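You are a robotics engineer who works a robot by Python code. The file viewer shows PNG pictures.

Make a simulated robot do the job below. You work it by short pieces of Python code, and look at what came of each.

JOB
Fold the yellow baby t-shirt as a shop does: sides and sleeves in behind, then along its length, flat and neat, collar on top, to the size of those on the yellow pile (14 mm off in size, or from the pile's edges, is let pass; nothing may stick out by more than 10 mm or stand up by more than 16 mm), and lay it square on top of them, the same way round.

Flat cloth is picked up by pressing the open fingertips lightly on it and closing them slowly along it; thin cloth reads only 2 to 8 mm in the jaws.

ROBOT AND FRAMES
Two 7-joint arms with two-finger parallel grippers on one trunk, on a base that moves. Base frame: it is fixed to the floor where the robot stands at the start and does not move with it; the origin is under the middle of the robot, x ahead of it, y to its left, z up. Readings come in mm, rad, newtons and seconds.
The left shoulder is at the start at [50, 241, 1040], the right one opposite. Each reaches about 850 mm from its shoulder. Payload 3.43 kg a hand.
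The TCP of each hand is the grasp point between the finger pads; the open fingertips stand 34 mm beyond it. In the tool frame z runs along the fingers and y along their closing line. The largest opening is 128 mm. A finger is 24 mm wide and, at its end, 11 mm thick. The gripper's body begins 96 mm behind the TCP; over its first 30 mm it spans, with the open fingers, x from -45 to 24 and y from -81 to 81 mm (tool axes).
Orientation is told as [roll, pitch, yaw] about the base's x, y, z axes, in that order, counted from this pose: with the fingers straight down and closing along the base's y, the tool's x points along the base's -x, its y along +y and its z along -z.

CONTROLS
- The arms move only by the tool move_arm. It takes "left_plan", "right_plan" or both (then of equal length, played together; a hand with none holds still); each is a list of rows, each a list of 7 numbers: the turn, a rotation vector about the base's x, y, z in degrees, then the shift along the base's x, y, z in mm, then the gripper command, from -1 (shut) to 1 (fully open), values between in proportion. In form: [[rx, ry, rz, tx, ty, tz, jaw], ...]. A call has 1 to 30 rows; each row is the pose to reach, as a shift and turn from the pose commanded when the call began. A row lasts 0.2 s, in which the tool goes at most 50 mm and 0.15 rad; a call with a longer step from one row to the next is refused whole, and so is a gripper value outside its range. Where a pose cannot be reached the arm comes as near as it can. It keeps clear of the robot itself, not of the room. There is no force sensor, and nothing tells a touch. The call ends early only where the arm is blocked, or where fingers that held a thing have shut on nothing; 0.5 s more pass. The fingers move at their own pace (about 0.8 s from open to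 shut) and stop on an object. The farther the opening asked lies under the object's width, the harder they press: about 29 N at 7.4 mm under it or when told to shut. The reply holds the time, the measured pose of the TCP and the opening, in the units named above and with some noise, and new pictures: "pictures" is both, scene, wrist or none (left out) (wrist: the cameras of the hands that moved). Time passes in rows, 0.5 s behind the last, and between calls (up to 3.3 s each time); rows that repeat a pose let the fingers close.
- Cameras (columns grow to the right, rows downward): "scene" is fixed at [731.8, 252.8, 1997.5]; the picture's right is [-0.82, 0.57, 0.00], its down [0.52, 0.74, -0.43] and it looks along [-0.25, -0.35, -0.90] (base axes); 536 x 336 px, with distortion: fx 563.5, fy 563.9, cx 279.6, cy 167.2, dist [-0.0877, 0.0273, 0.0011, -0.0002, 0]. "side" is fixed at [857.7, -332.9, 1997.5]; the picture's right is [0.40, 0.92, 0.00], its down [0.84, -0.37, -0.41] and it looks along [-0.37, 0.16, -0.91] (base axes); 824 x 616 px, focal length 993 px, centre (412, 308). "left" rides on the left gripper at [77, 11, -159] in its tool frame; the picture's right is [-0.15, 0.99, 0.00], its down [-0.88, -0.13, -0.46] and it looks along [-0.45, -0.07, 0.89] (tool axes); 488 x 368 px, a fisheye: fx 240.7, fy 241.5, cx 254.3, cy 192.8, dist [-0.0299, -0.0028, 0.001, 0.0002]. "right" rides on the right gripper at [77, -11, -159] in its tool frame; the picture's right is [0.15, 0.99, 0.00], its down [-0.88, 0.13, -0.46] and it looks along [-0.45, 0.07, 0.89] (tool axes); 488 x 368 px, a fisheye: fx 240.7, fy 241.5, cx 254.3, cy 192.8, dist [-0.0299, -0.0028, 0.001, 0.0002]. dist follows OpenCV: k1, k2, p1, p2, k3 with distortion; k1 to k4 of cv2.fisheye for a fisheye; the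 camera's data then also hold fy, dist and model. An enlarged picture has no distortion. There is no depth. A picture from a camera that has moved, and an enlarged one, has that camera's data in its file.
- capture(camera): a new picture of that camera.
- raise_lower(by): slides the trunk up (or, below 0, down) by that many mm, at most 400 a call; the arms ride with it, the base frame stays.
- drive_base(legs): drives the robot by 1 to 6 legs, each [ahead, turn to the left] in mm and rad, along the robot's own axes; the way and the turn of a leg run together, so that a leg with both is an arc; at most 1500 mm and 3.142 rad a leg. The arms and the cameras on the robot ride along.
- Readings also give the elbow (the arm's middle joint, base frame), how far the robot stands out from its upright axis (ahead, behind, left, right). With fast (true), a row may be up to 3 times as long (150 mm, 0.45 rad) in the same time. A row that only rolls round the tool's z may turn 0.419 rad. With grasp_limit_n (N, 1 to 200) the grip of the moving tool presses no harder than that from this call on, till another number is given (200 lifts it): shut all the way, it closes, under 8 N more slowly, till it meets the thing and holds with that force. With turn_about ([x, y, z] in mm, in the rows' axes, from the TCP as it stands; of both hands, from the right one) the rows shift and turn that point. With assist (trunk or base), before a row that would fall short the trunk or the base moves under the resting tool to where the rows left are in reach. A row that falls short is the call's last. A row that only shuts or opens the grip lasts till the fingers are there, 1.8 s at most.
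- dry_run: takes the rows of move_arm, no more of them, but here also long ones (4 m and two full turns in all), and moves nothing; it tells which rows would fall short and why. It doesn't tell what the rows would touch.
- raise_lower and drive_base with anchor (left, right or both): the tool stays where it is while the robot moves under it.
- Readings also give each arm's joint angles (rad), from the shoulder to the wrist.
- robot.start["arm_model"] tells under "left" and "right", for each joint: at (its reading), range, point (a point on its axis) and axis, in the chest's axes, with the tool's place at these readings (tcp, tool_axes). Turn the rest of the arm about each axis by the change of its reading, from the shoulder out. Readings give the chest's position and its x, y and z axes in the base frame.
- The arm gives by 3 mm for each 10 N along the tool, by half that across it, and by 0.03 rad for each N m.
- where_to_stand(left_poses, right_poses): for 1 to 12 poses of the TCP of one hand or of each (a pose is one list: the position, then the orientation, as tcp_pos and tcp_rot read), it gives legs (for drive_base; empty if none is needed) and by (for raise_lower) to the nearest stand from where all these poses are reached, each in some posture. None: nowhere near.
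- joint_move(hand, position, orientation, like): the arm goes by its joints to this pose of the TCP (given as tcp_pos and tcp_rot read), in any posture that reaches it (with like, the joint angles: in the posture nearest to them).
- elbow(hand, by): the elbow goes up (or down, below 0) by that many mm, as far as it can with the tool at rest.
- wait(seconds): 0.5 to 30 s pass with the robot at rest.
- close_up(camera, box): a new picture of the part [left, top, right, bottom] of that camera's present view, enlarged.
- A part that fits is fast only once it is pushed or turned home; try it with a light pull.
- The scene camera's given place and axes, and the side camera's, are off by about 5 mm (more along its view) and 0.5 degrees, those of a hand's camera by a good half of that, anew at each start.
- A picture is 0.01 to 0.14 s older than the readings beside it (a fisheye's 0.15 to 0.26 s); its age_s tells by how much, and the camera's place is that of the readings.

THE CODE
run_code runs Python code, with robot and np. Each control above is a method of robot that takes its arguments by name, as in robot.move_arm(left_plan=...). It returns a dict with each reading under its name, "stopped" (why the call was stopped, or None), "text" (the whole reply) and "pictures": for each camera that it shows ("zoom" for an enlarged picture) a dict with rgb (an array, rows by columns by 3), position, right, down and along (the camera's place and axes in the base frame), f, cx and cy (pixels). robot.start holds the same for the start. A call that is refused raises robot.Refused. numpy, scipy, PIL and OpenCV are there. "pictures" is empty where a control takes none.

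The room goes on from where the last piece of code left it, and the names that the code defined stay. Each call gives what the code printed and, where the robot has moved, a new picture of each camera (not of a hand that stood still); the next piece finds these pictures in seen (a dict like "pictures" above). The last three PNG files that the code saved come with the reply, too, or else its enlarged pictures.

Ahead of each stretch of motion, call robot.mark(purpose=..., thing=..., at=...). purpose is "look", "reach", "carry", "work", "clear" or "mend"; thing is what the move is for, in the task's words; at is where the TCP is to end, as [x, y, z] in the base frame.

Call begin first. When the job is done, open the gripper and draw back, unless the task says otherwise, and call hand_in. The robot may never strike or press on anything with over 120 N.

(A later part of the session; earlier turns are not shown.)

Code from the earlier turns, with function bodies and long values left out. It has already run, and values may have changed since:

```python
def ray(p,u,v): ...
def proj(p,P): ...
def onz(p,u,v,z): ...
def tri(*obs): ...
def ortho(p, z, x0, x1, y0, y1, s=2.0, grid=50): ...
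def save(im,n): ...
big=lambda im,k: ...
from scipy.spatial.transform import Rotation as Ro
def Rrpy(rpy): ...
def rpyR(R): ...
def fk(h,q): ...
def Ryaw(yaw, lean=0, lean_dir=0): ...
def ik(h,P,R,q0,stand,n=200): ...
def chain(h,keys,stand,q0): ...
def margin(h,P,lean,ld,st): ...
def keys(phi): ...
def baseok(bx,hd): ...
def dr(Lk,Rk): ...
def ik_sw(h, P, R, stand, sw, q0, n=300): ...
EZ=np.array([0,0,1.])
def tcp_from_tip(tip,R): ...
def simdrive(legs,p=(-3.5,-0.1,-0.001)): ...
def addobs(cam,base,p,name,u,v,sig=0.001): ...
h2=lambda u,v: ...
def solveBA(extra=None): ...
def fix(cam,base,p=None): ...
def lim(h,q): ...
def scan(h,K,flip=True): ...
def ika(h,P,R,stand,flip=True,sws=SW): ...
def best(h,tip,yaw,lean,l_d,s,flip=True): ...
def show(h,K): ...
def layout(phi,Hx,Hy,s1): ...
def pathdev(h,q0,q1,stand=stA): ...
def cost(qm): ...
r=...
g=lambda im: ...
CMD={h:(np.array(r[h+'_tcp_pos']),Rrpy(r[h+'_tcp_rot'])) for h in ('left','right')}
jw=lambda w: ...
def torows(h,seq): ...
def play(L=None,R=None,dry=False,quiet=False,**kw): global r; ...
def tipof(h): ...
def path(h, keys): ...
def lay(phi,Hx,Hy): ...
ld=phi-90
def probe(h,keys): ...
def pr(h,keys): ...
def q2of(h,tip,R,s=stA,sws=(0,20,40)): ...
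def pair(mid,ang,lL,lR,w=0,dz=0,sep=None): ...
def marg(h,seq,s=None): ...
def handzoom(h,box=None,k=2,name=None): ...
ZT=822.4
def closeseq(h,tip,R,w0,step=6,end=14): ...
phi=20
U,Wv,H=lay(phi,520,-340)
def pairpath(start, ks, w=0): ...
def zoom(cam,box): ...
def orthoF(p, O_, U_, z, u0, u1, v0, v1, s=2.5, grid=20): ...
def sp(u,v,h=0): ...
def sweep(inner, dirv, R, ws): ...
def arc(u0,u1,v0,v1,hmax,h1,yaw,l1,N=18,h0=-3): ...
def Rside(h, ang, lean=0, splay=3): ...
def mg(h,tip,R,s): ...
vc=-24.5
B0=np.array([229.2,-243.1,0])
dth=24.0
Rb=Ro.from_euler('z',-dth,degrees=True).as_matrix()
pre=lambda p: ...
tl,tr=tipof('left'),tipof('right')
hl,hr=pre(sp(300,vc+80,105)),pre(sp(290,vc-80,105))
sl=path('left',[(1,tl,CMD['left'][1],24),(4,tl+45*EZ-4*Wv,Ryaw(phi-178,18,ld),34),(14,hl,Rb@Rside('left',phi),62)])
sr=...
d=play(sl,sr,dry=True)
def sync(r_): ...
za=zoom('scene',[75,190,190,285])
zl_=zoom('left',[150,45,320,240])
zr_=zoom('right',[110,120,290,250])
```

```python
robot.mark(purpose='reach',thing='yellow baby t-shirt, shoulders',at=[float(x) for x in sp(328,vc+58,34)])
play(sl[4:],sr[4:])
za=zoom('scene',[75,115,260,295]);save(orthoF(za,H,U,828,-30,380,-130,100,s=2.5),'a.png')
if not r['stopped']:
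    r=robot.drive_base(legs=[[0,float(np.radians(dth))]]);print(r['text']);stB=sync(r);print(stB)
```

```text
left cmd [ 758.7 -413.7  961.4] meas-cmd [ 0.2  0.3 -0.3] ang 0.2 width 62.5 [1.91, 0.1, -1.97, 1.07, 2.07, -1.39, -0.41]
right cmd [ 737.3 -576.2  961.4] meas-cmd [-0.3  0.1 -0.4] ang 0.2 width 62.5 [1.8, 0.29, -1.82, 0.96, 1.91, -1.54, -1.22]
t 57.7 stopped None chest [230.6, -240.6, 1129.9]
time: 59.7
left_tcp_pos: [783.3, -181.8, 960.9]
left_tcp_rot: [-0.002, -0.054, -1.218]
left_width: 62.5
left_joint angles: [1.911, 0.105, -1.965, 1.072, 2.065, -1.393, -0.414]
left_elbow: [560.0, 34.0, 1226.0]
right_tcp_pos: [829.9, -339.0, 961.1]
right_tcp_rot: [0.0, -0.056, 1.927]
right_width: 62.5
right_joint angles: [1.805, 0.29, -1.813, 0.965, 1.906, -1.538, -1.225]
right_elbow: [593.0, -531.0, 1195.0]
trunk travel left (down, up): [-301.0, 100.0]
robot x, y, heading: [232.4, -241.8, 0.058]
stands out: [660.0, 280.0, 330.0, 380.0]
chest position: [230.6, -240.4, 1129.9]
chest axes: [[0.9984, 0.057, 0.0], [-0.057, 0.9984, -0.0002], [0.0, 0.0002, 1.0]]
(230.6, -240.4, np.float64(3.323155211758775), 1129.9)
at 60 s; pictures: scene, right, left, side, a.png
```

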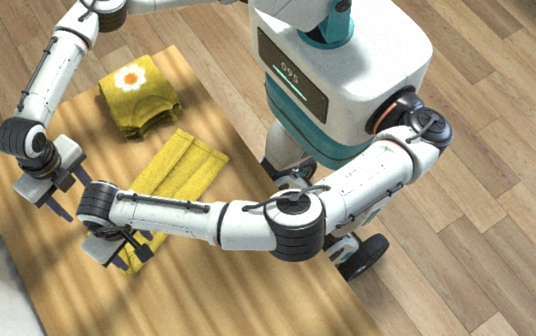

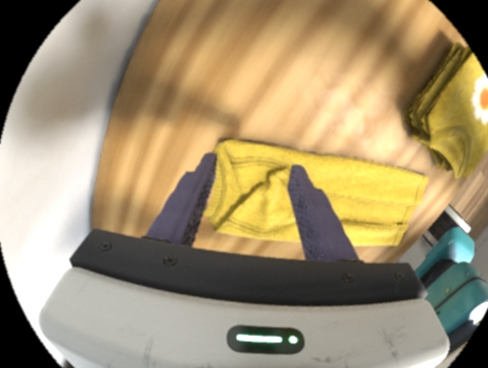

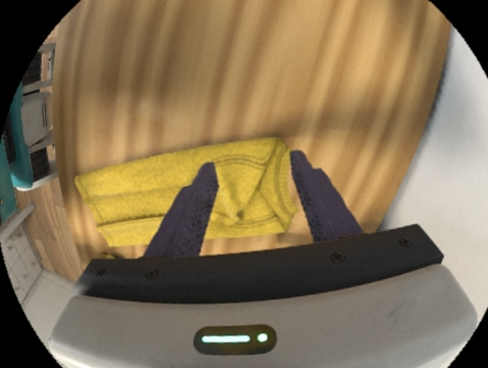

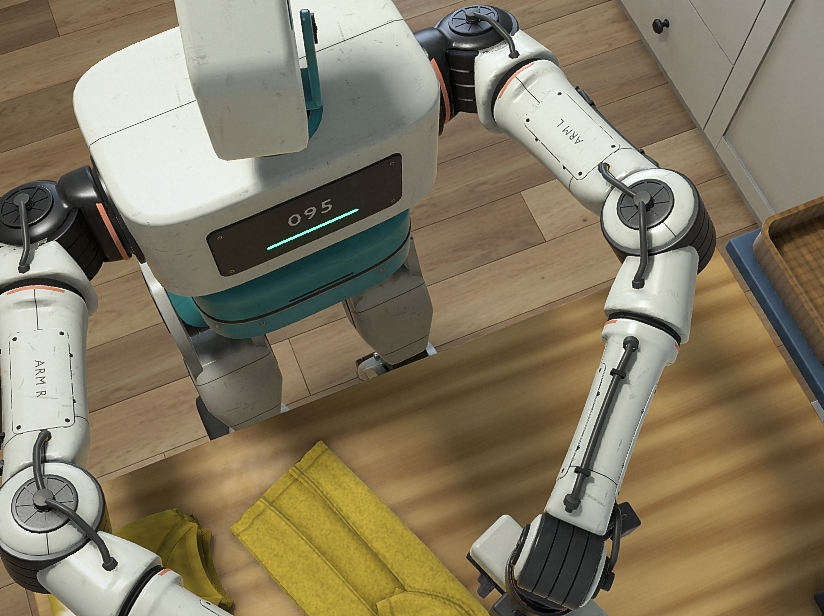

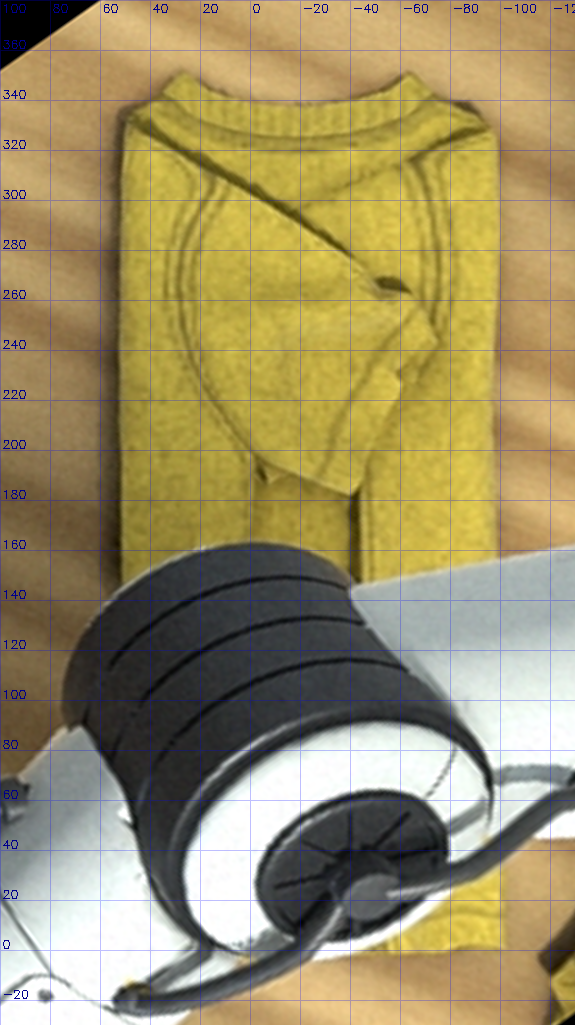

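```python
zl_=zoom('left',[150,120,310,255]);zr_=zoom('right',[195,120,345,255])
save(big(zl_['rgb'],2),'b.png');save(big(zr_['rgb'],2),'c.png')
vc=-23.5
for half,spl in ((58,3),(56,3),(54,3),(52,4)):
    # the right hand alone, to where it would stand beside the resting left hand
    tl=tipof('left');print(half,spl,pr('right',[(tl-2*half*Wv,Rside('right',phi,0,2*spl-3))]))
```

```text
58 3 ok
56 3 ok
54 3 ok
52 4 ok
at 60 s; pictures: scene, side, b.png, c.png
```

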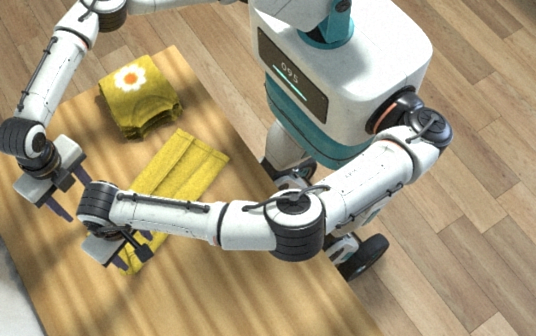

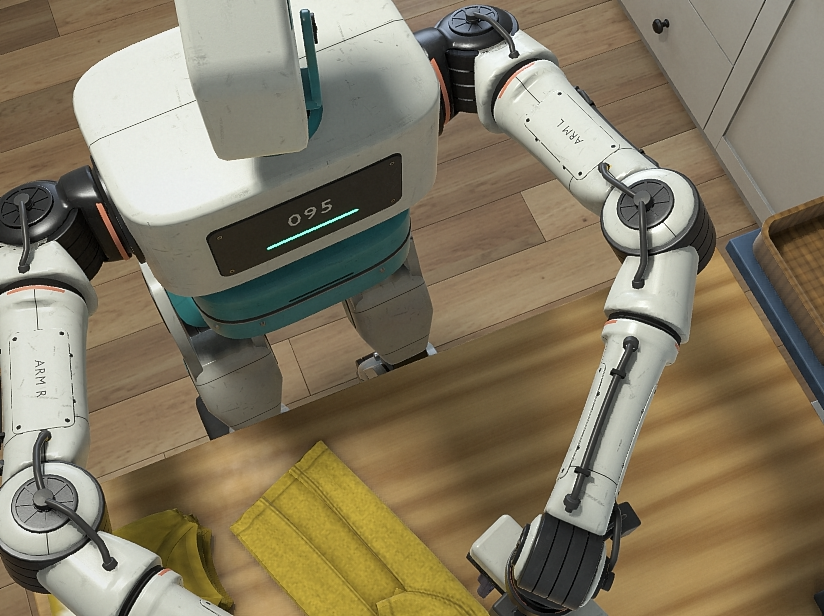

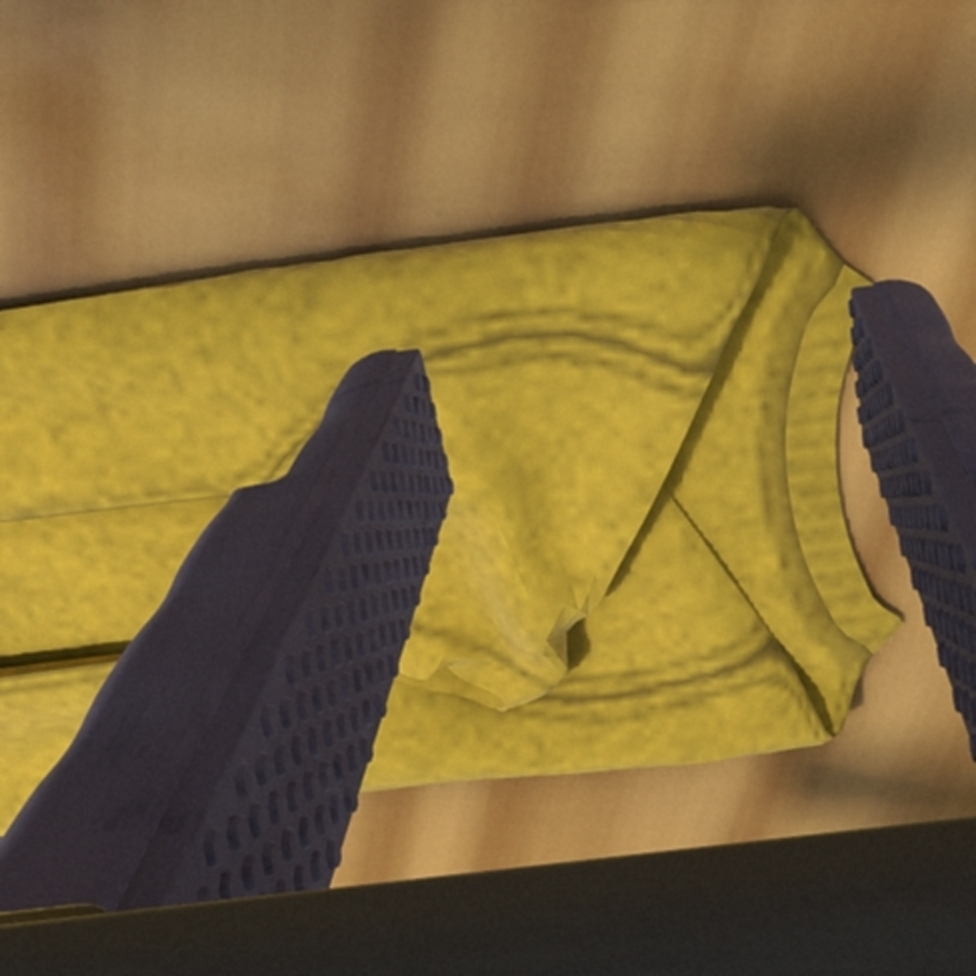

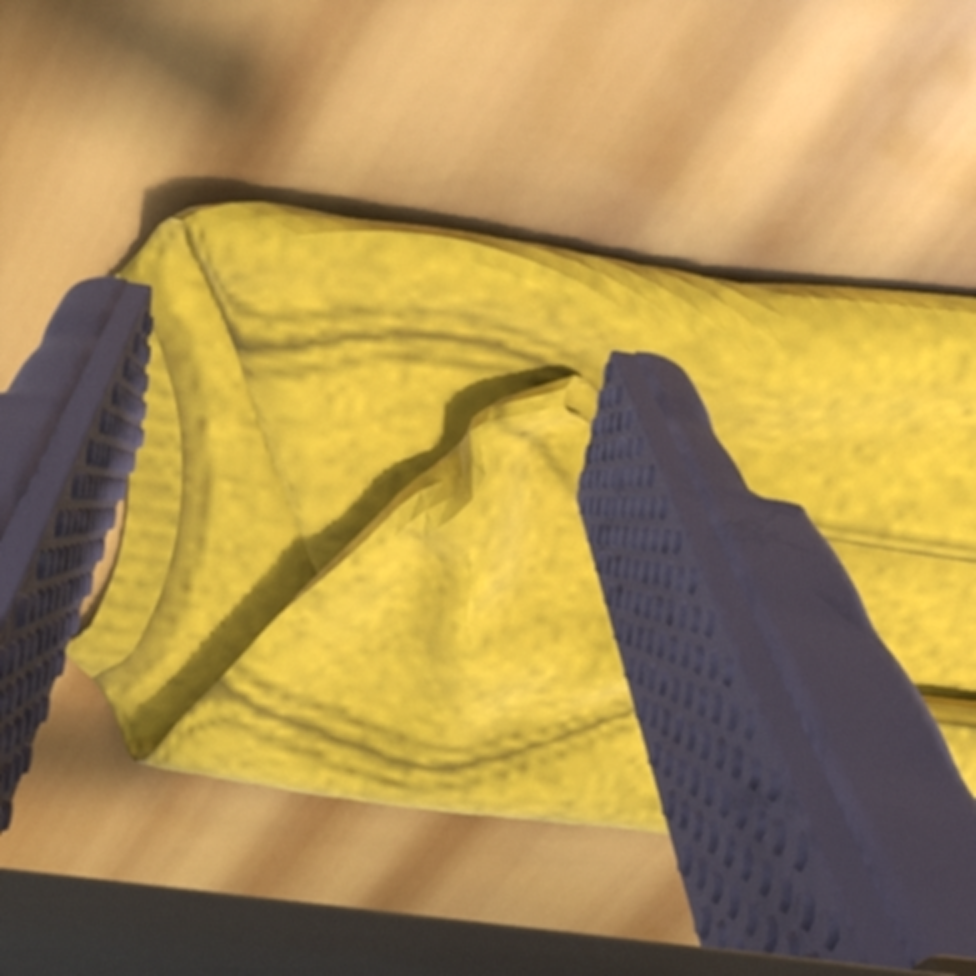

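```python
stA=stB
vL,vR=37,-79
RL=Rside('left',phi,-2,2.5);RR=Rside('right',phi,-2,2.5)
sl=path('left',[(4,sp(329,vL,22),RL,58),(7,sp(329,vL,-2.3),RL,58)]);sr=path('right',[(4,sp(329,vR,22),RR,58),(7,sp(329,vR,-2.3),RR,58)])
print(marg('left',sl));print(marg('right',sr));d=play(sl,sr,dry=True)
if 'every row' in d['text']:
    robot.mark(purpose='reach',thing='yellow baby t-shirt, shoulders',at=[float(x) for x in sl[-1][0]])
    play(sl,sr);zl_=handzoom('left');zr_=handzoom('right')
```

```text
0.38/2 0.33/2 0.29/2 0.26/4 0.26/4 0.25/4 0.25/4
0.39/4 0.26/4 0.16/4 0.11/4 0.11/4 0.10/4 0.10/4
DRY: every row is in reach
left cmd [ 817.1 -190.9  854. ] meas-cmd [-0.3 -0.6  3.6] ang 0.2 width 59.5 [1.66, -0.06, -2.01, 0.72, 2.03, -1.34, -0.58]
right cmd [ 857.8 -302.7  854. ] meas-cmd [-0.5  0.2  3.4] ang 0.2 width 59.5 [1.57, 0.02, -1.81, 0.51, 1.83, -1.48, -1.39]
t 61.3 stopped None chest [229.6, -240.5, 1130.0]
at 61 s; pictures: scene, right, left, side, left_z.png, right_z.png
```

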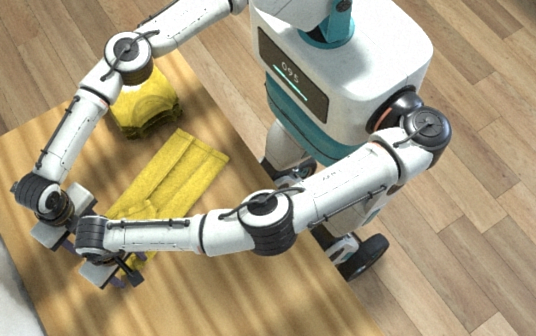

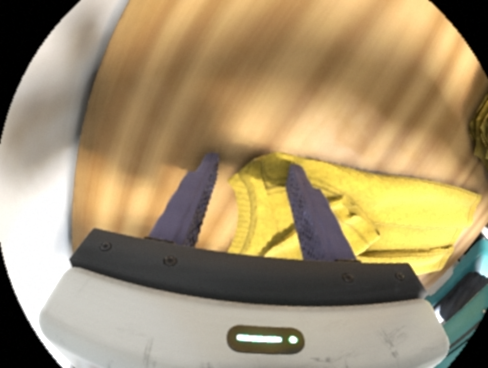

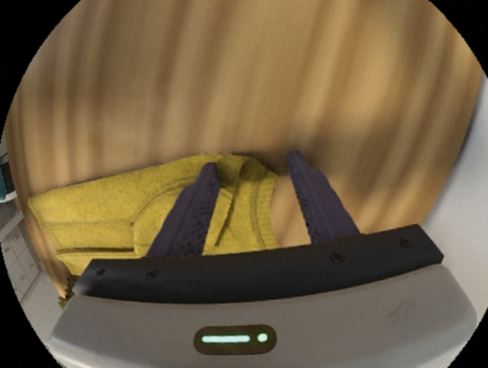

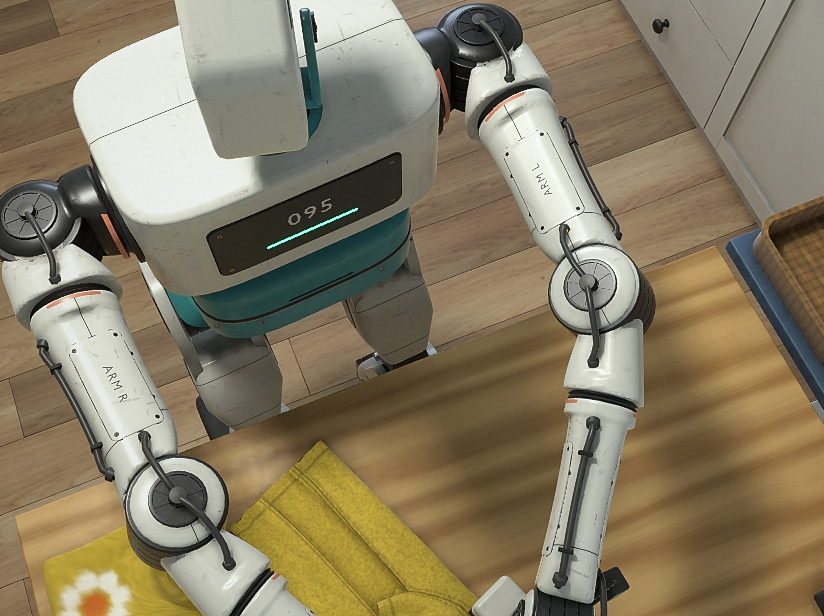

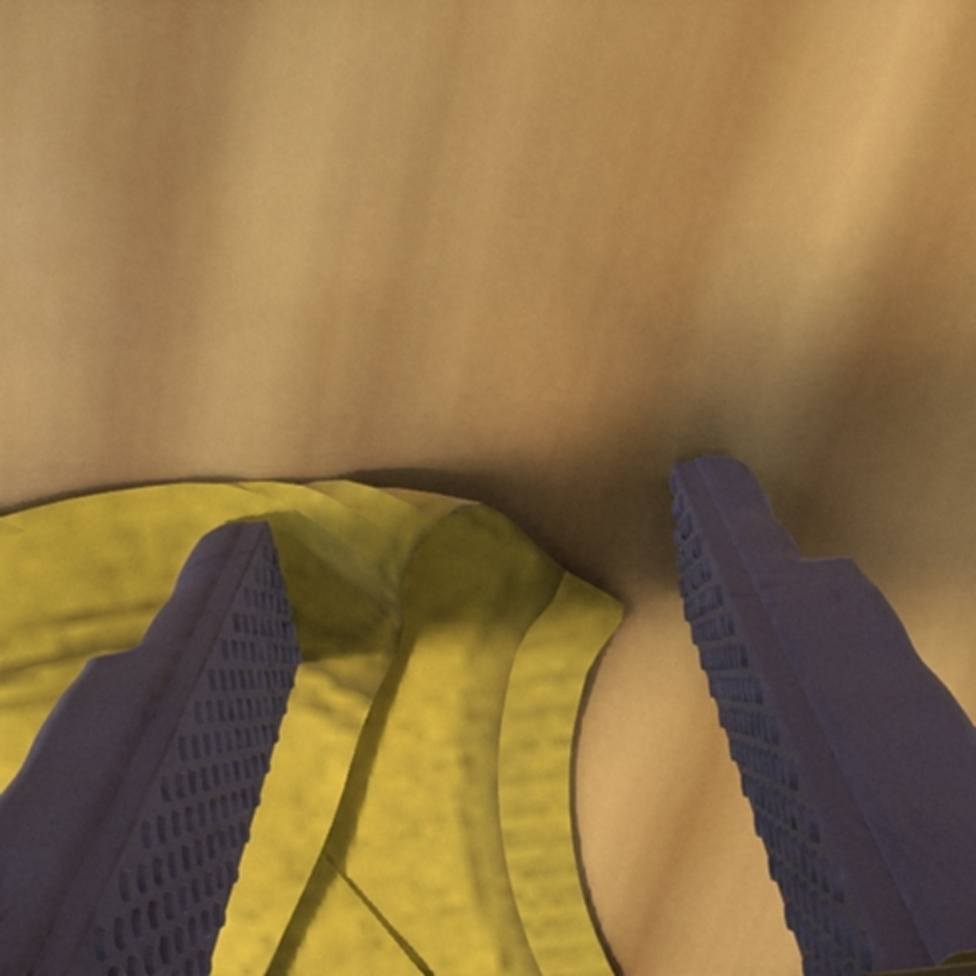

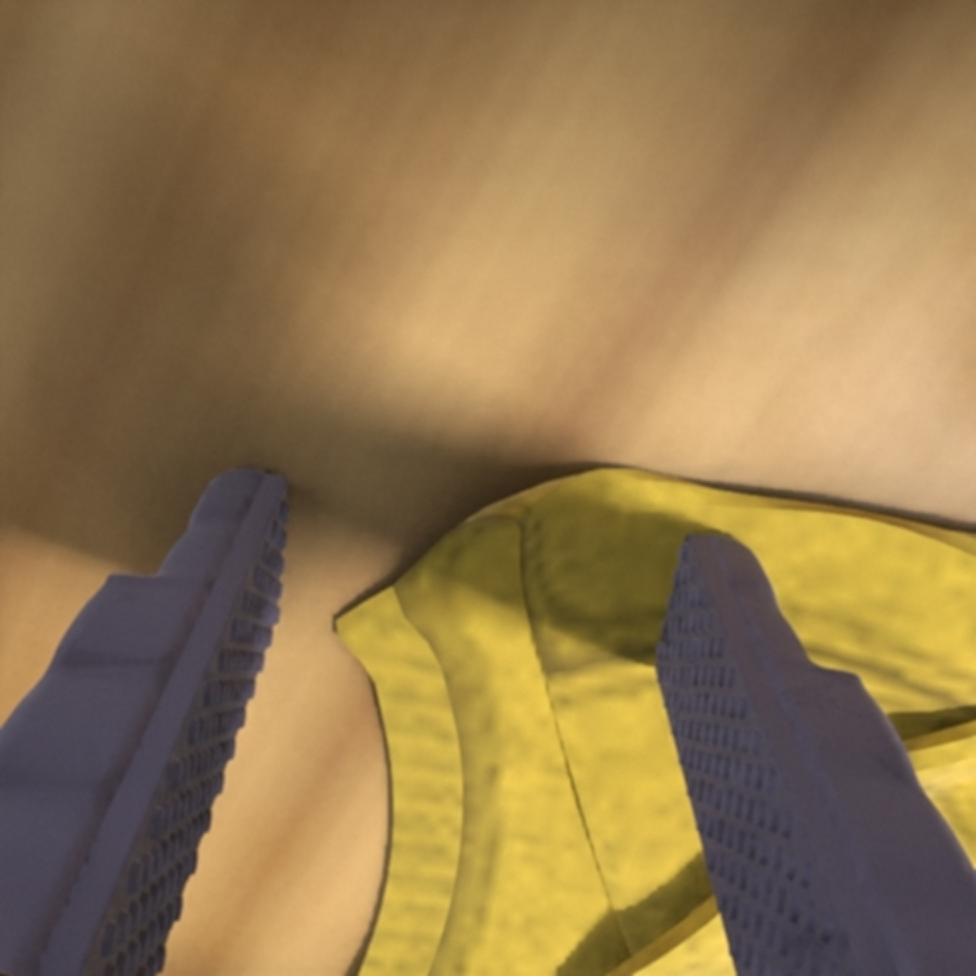

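```python
robot.mark(purpose='work',thing='yellow baby t-shirt, pinch the shoulders',at=[float(x) for x in sp(303,vL,34)])
ws=[54,50,46,42,38,34,30,26,22,18,14,0,0]
play(sweep(sp(299.5,vL,-1.8),U,RL,ws),sweep(sp(299.5,vR,-1.8),U,RR,ws))
zl_=handzoom('left');zr_=handzoom('right')
```

```text
left cmd [ 791.7 -200.1  854.5] meas-cmd [ 1.5 -0.1  3.8] ang 0.6 width 6.0 [1.71, 0.01, -2.02, 0.92, 2.01, -1.28, -0.45]
right cmd [ 832.4 -311.9  854.5] meas-cmd [0.4 1.  4.1] ang 0.4 width 7.0 [1.62, 0.17, -1.86, 0.84, 1.85, -1.42, -1.23]
t 64.1 stopped None chest [229.8, -240.6, 1129.7]
at 64 s; pictures: scene, right, left, side, left_z.png, right_z.png
```

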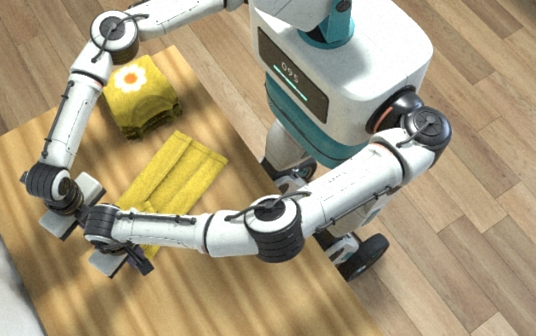

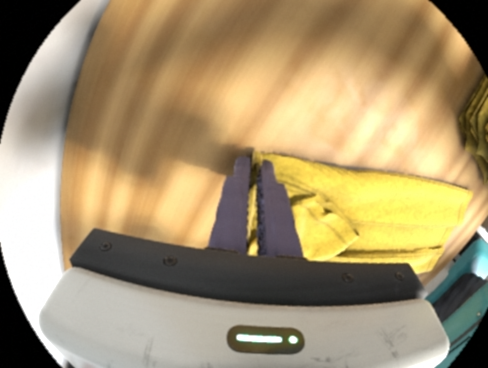

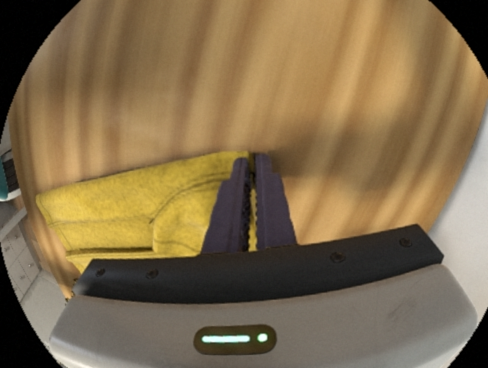

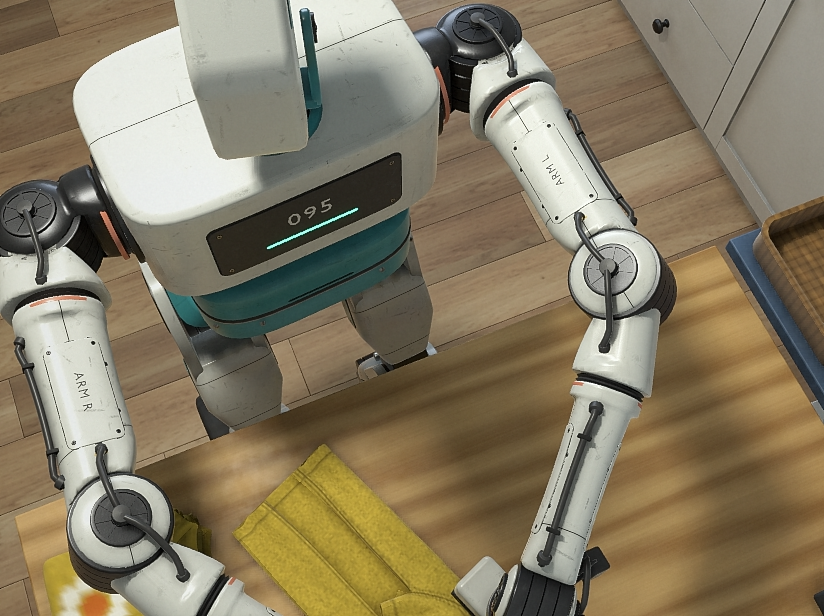

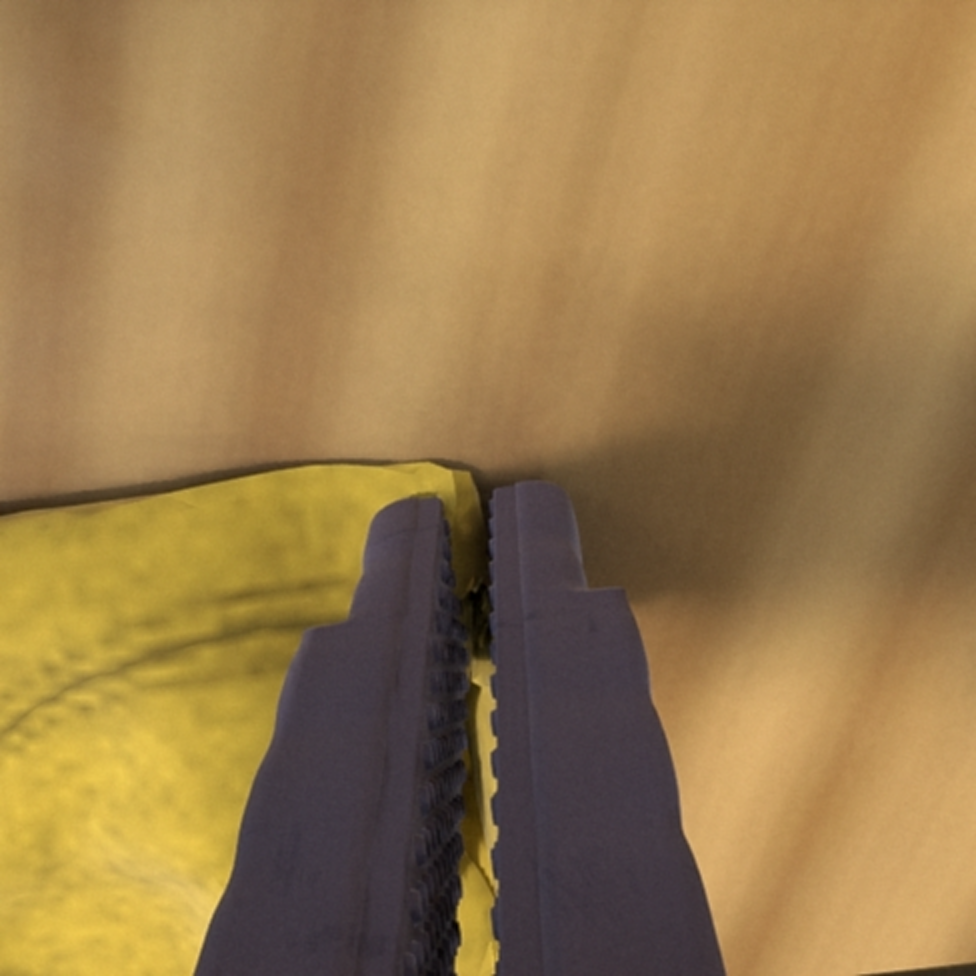

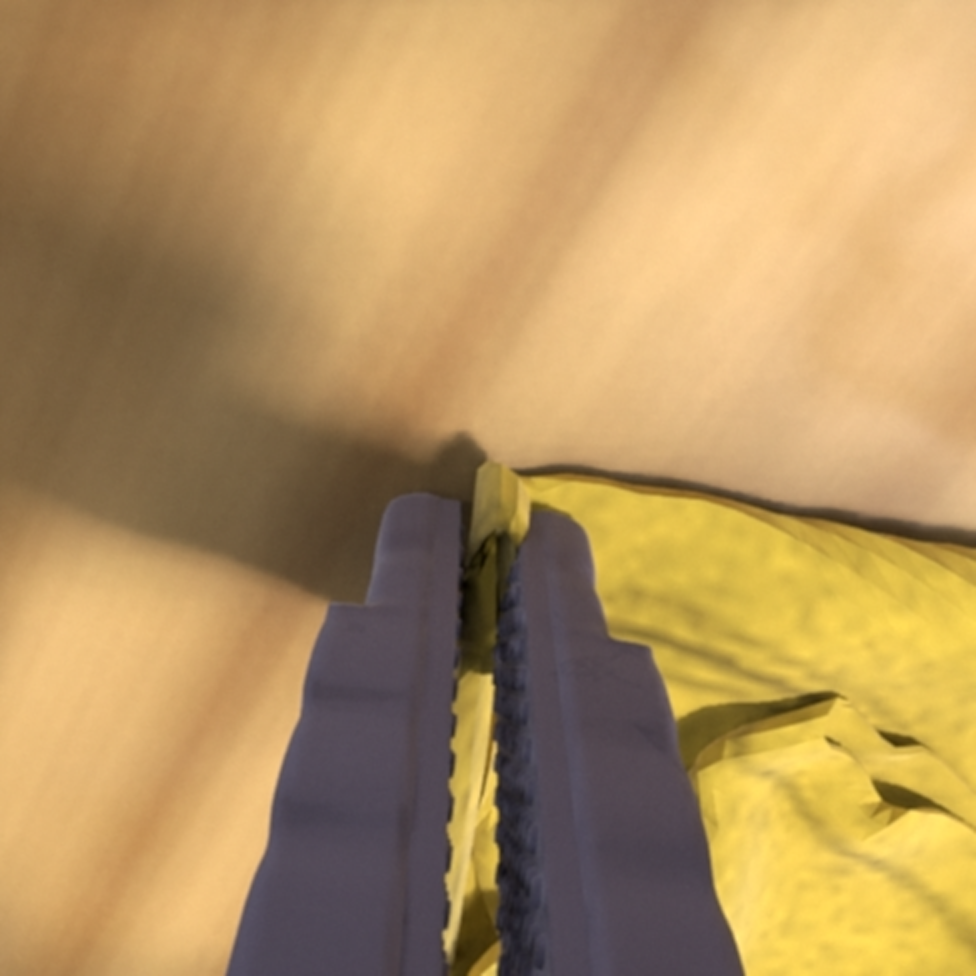

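```python
zd=zoom('side',[220,400,580,616]);save(orthoF(zd,H,U,826,-30,220,-130,100,s=2.5),'a.png')
def larc(s,u0=302,u1=50,hmax=100,h1=22,l1=14):
    th=np.pi*s;u=(u0+u1)/2+(u0-u1)/2*np.cos(th);h=hmax*np.sin(th)-2*(1-s)+h1*s;l=-2+(l1+2)*s
    out=[]
    for hh,v in (('left',vL),('right',vR)):
        R=Rside(hh,phi,l,2.5);out.append((sp(u,v,h)-34*R[:,2],R,0))
    return out
ss=np.array([0.02,0.06,0.11,0.16,0.21,0.26,0.31,0.36,0.41,0.46,0.5,0.53])
sl=[larc(s)[0] for s in ss];sr=[larc(s)[1] for s in ss]
s2=np.linspace(0.57,1,11);full=(sl+[larc(s)[0] for s in s2],sr+[larc(s)[1] for s in s2])
print(marg('left',full[0][::2]));print(marg('right',full[1][::2]));d=play(*full,dry=True)
if 'every row' in d['text']:
    robot.mark(purpose='work',thing='yellow baby t-shirt, fold along its length',at=[float(x) for x in full[0][-1][0]])
    play(sl,sr)
```

```text
0.33/2 0.36/2 0.40/2 0.42/2 0.44/2 0.43/2 0.41/2 0.38/2 0.34/2 0.30/2 0.26/2 0.24/2
0.39/4 0.53/2 0.60/2 0.64/3 0.63/3 0.64/6 0.59/4 0.43/4 0.30/4 0.19/4 0.11/4 0.08/4
DRY: every row is in reach
left cmd [ 657.5 -249.   966.4] meas-cmd [-0.2  0.5 -0.1] ang 0.2 width 4.2 [2.11, 0.09, -1.94, 1.64, 1.99, -1.23, 0.12]
right cmd [ 698.2 -360.8  966.4] meas-cmd [-0.6  0.  -0. ] ang 0.2 width 6.0 [1.95, 0.69, -1.82, 1.84, 1.8, -1.38, -0.75]
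t 67.0 stopped None chest [230.7, -240.5, 1129.6]
at 67 s; pictures: scene, right, left, side, a.png
```

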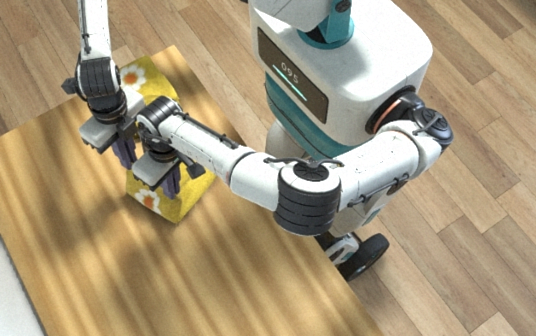

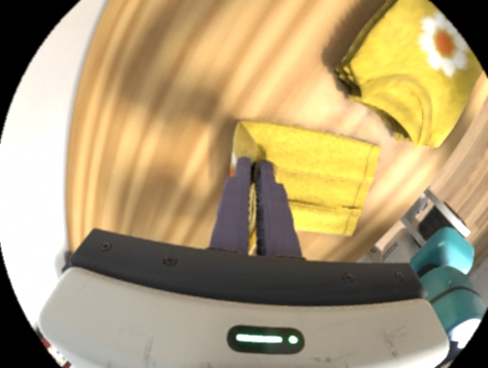

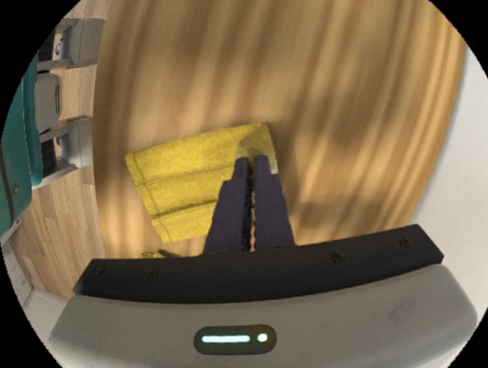

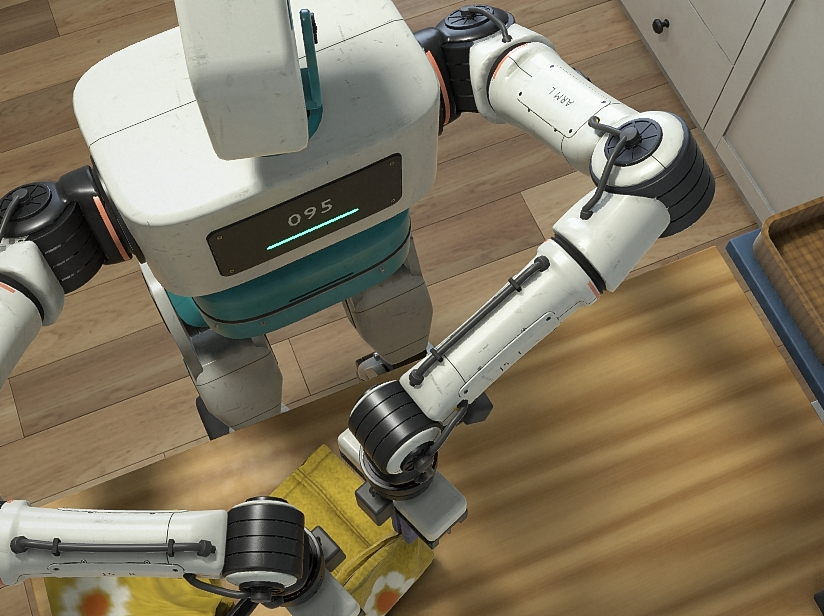

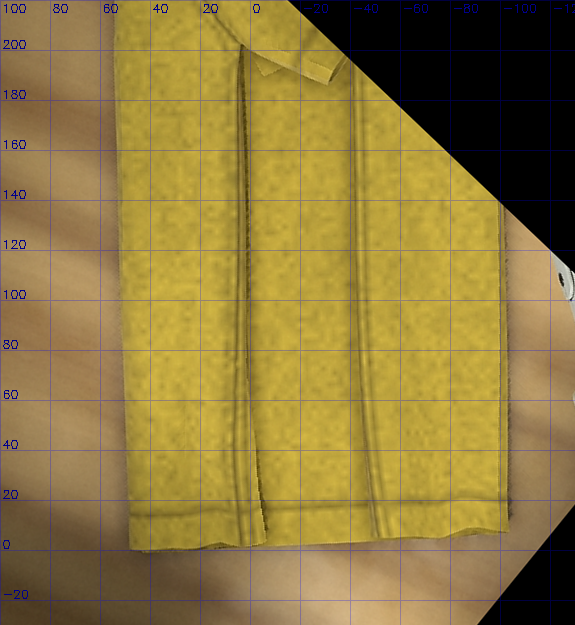

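```python
zd=zoom('side',[260,430,470,616]);zl_=zoom('left',[115,105,300,255]);zr_=zoom('right',[215,105,395,250])
save(zd['rgb'],'a.png');save(np.hstack([zl_['rgb'],zr_['rgb']]),'b.png')
save(np.hstack([orthoF(z,H,U,826,-30,240,-130,100,s=2) for z in (zd,zl_,zr_)]),'c.png')
```

```text
at 67 s; pictures: a.png, b.png, c.png
```

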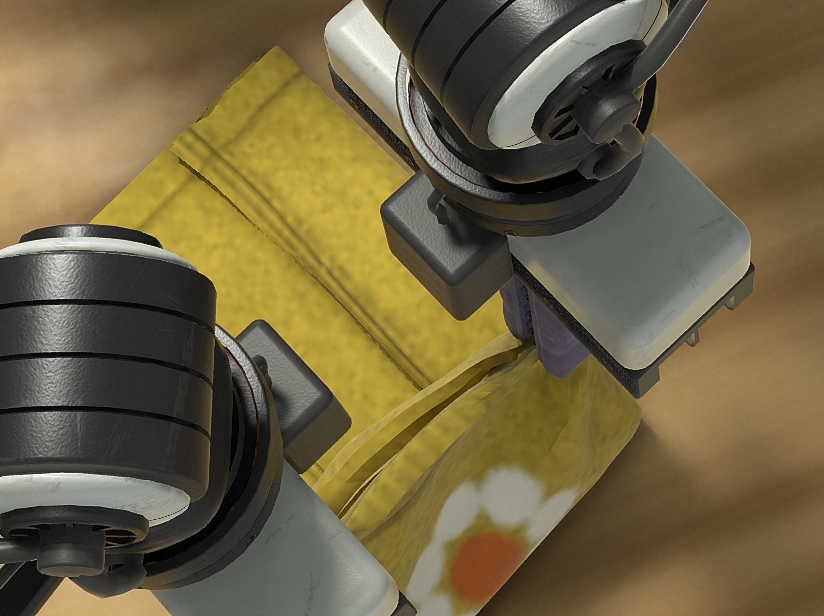

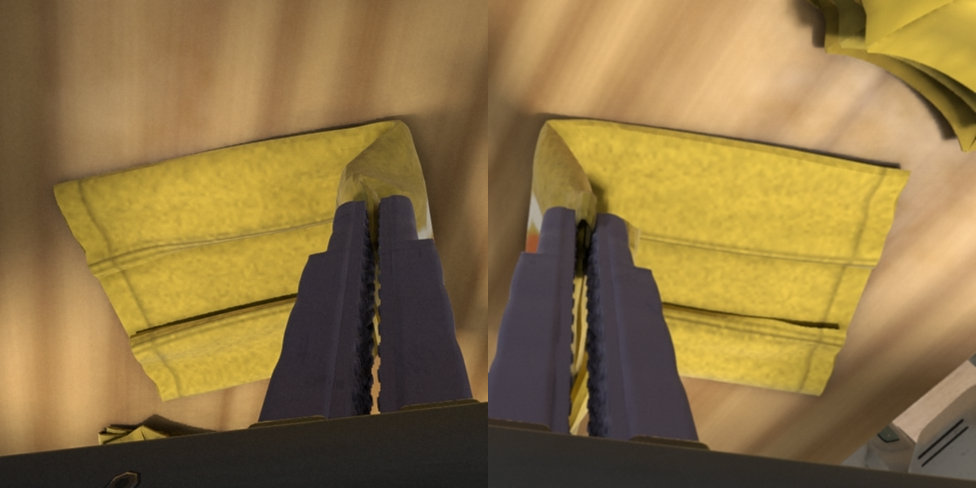

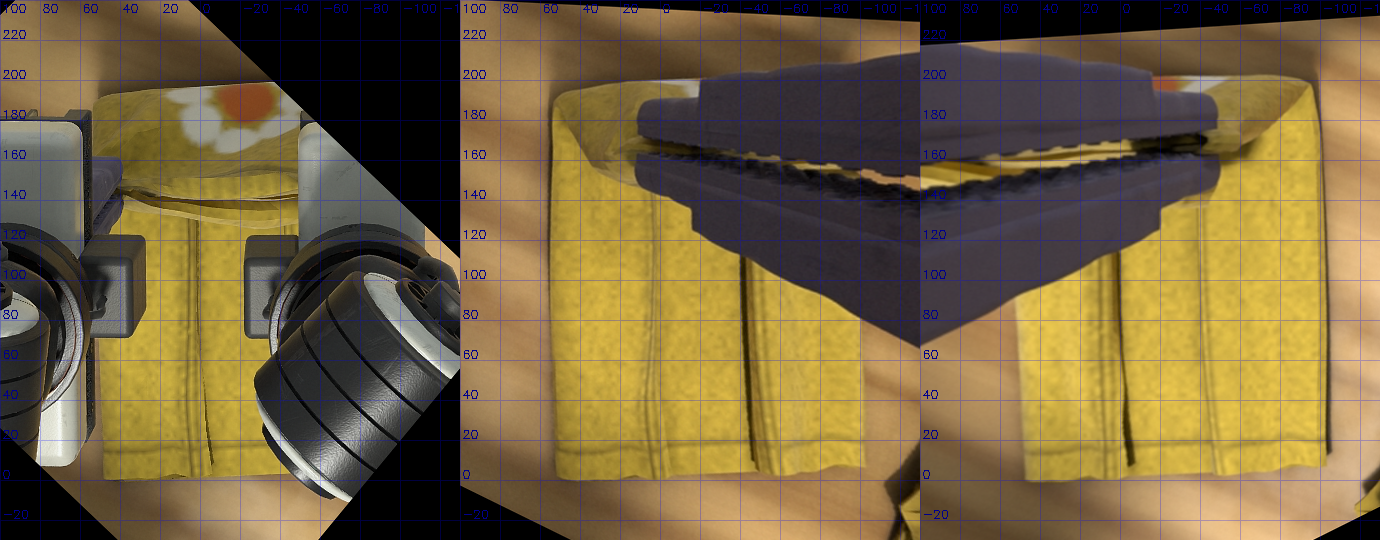

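```python
def larc2(s,u1=52,h1=22):
    k=(s-0.53)/0.47;u0=302;th=np.pi*s;uu=50+(u1-50)*k
    u=(u0+uu)/2+(u0-uu)/2*np.cos(th);h=100*np.sin(th)-2*(1-s)+h1*s;l=-2+16*s
    out=[]
    for hh,v,sg in (('left',vL,1),('right',vR,-1)):
        R=Rside(hh,phi+2.3*k,l,2.5);out.append((sp(u-2.3*k*sg,v-5*k,h)-34*R[:,2],R,0))
    return out
s2=[0.57,0.62,0.67,0.72,0.77,0.82,0.87,0.91,0.95,0.98,1.0]
sl=[larc2(s)[0] for s in s2];sr=[larc2(s)[1] for s in s2]
play(sl,sr)
zd=zoom('side',[220,430,470,616]);za=zoom('scene',[110,110,240,230]);zl_=zoom('left',[190,120,400,260]);zr_=zoom('right',[110,120,320,260])
save(np.hstack([zl_['rgb'],zr_['rgb']]),'b.png')
save(np.hstack([orthoF(z,H,U,830,-30,220,-130,80,s=2) for z in (zd,za,zl_,zr_)]),'c.png')
```

```text
left cmd [ 547.6 -294.7  877.4] meas-cmd [-0.1 -0.5  0.4] ang 0.2 width 4.2 [2.17, -0.23, -2.02, 1.92, 1.78, -1.0, 0.75]
right cmd [ 592.7 -404.9  877.4] meas-cmd [-0.5  0.3 -0.1] ang 0.3 width 6.0 [1.88, 1.02, -2.0, 2.42, 1.35, -1.18, -0.48]
t 70.0 stopped None chest [230.4, -240.6, 1129.2]
at 70 s; pictures: scene, right, left, side, b.png, c.png
```

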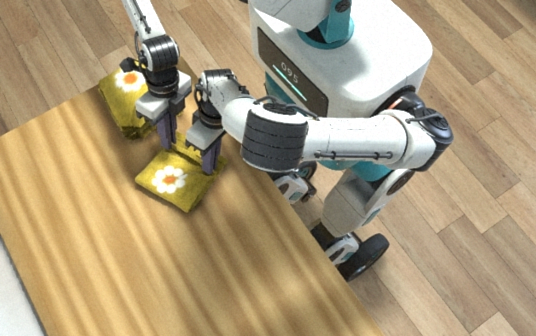

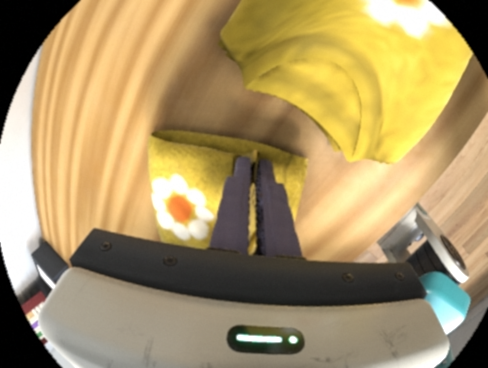

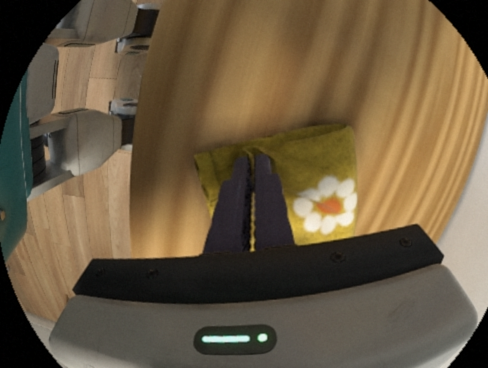

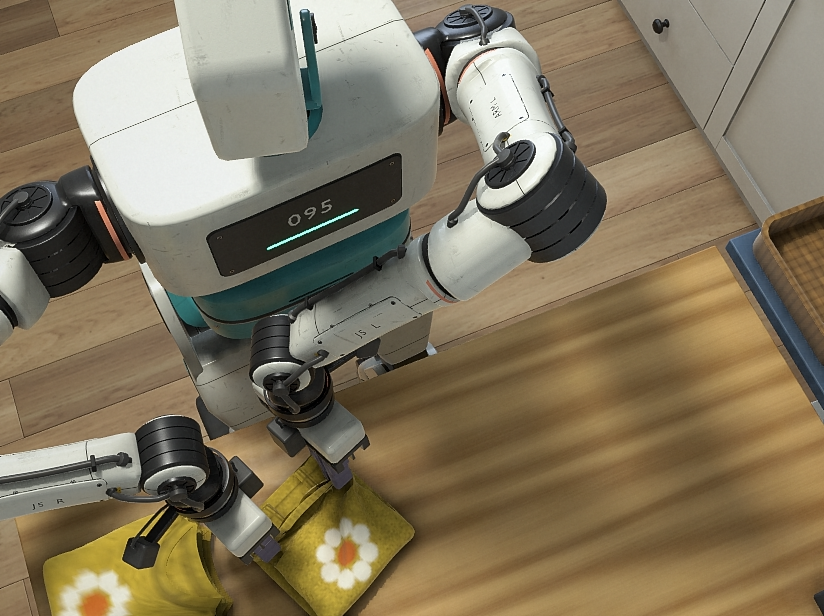

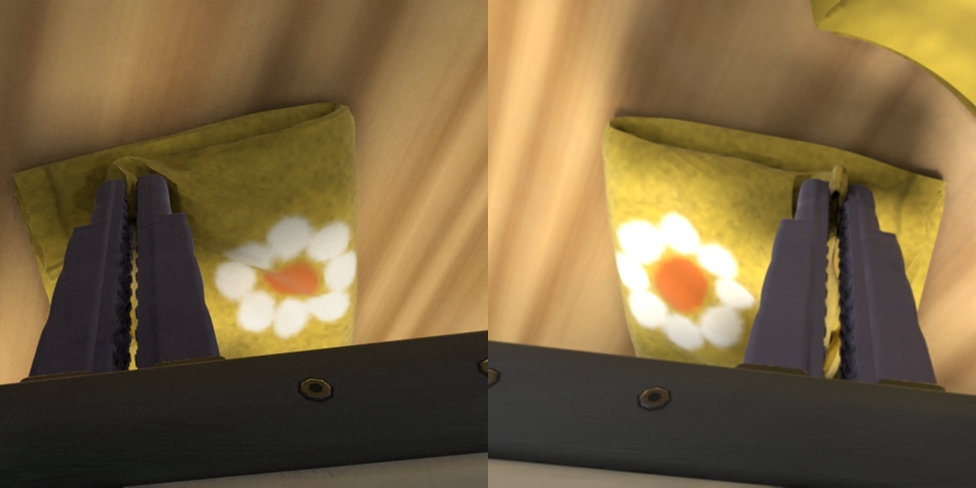

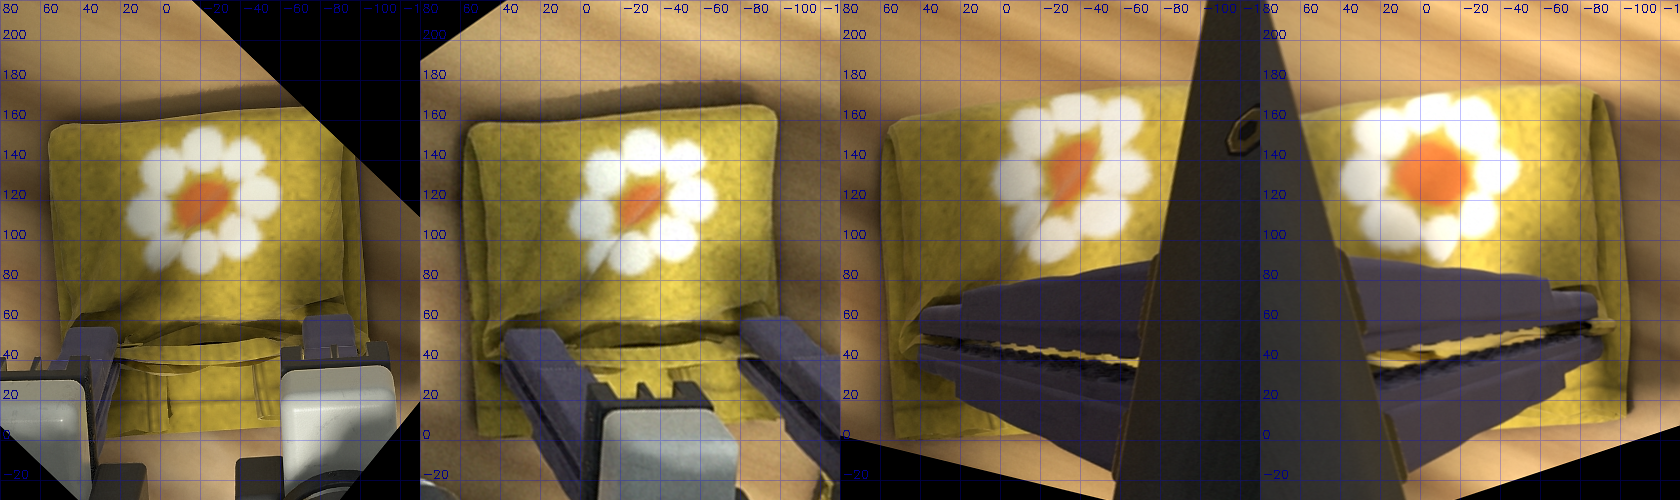

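```python
tl,tr=tipof('left')-3*Wv-2*EZ,tipof('right')-3*Wv-2*EZ;RL,RR=CMD['left'][1],CMD['right'][1]
sl=path('left',[(1,tl,RL,0),(2,tl,RL,30),(6,tl+62*EZ-6*U,Rside('left',phi+2,10,2.5),40),(11,sp(140,-22+62,100),Rside('left',phi+3,0,2.5),60)])
sr=path('right',[(1,tr,RR,0),(2,tr,RR,30),(6,tr+62*EZ-6*U,Rside('right',phi+2,10,2.5),40),(11,sp(146,-22-62,100),Rside('right',phi+3,0,2.5),60)])
print(marg('left',sl));print(marg('right',sr));d=play(sl,sr,dry=True)
if 'every row' in d['text']:
    robot.mark(purpose='clear',thing='yellow baby t-shirt, lengthwise fold',at=[float(x) for x in sl[-1][0]])
    play(sl,sr)
```

```text
0.21/2 0.21/2 0.22/2 0.22/2 0.23/2 0.24/2 0.27/2 0.31/2 0.36/2 0.40/2 0.44/2
0.10/4 0.10/4 0.11/4 0.12/4 0.13/4 0.15/4 0.20/4 0.29/4 0.41/4 0.56/4 0.60/3
DRY: every row is in reach
left cmd [ 637.3 -253.2  956.4] meas-cmd [-0.1  0.6  0.1] ang 0.1 width 60.2 [2.06, 0.11, -1.92, 1.64, 2.05, -1.23, 0.15]
right cmd [ 686.5 -370.4  956.4] meas-cmd [-0.6 -0.2 -0.3] ang 0.3 width 60.0 [1.95, 0.66, -1.86, 1.79, 1.88, -1.44, -0.86]
t 73.1 stopped None chest [230.3, -240.6, 1130.0]
at 73 s; pictures: scene, right, left, side
```

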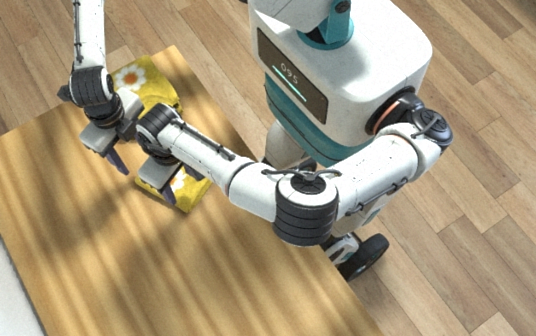

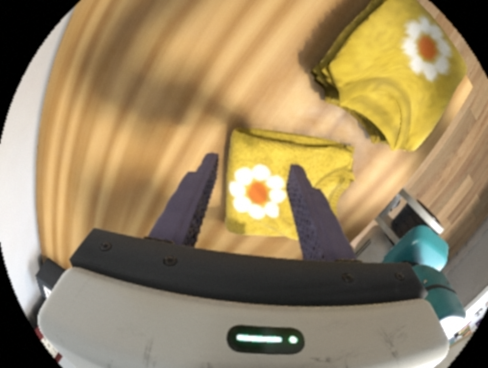

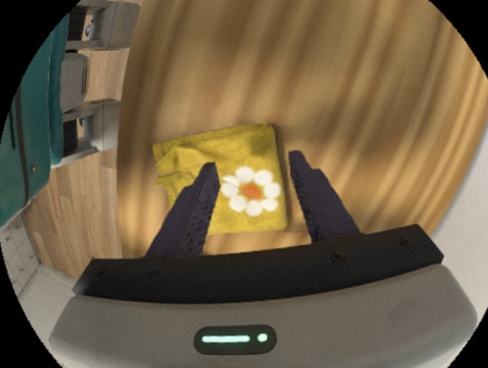

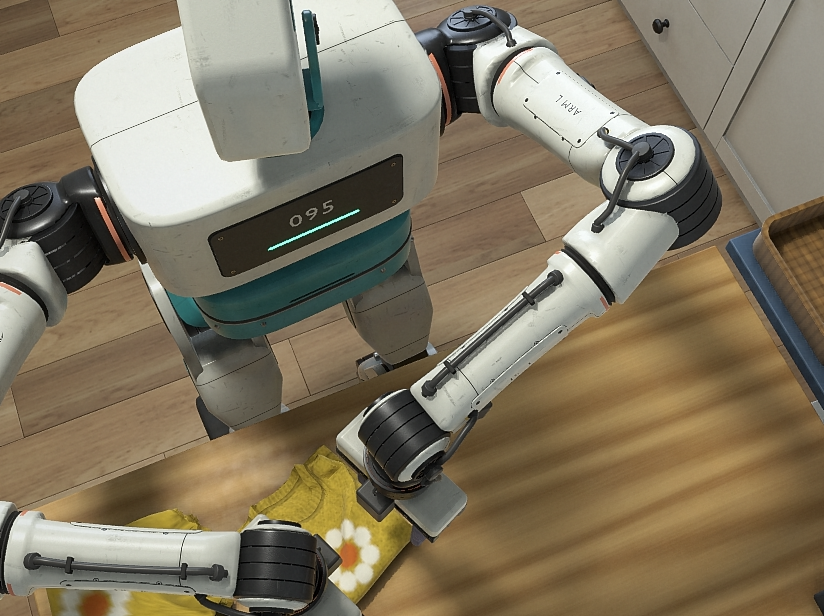

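```python
zd=zoom('side',[225,435,425,615]);zl_=zoom('left',[140,110,300,245]);zr_=zoom('right',[215,115,370,250])
save(zd['rgb'],'a.png');save(big(zl_['rgb'],2),'b.png');save(big(zr_['rgb'],2),'c.png')
```

```text
at 73 s; pictures: a.png, b.png, c.png
```

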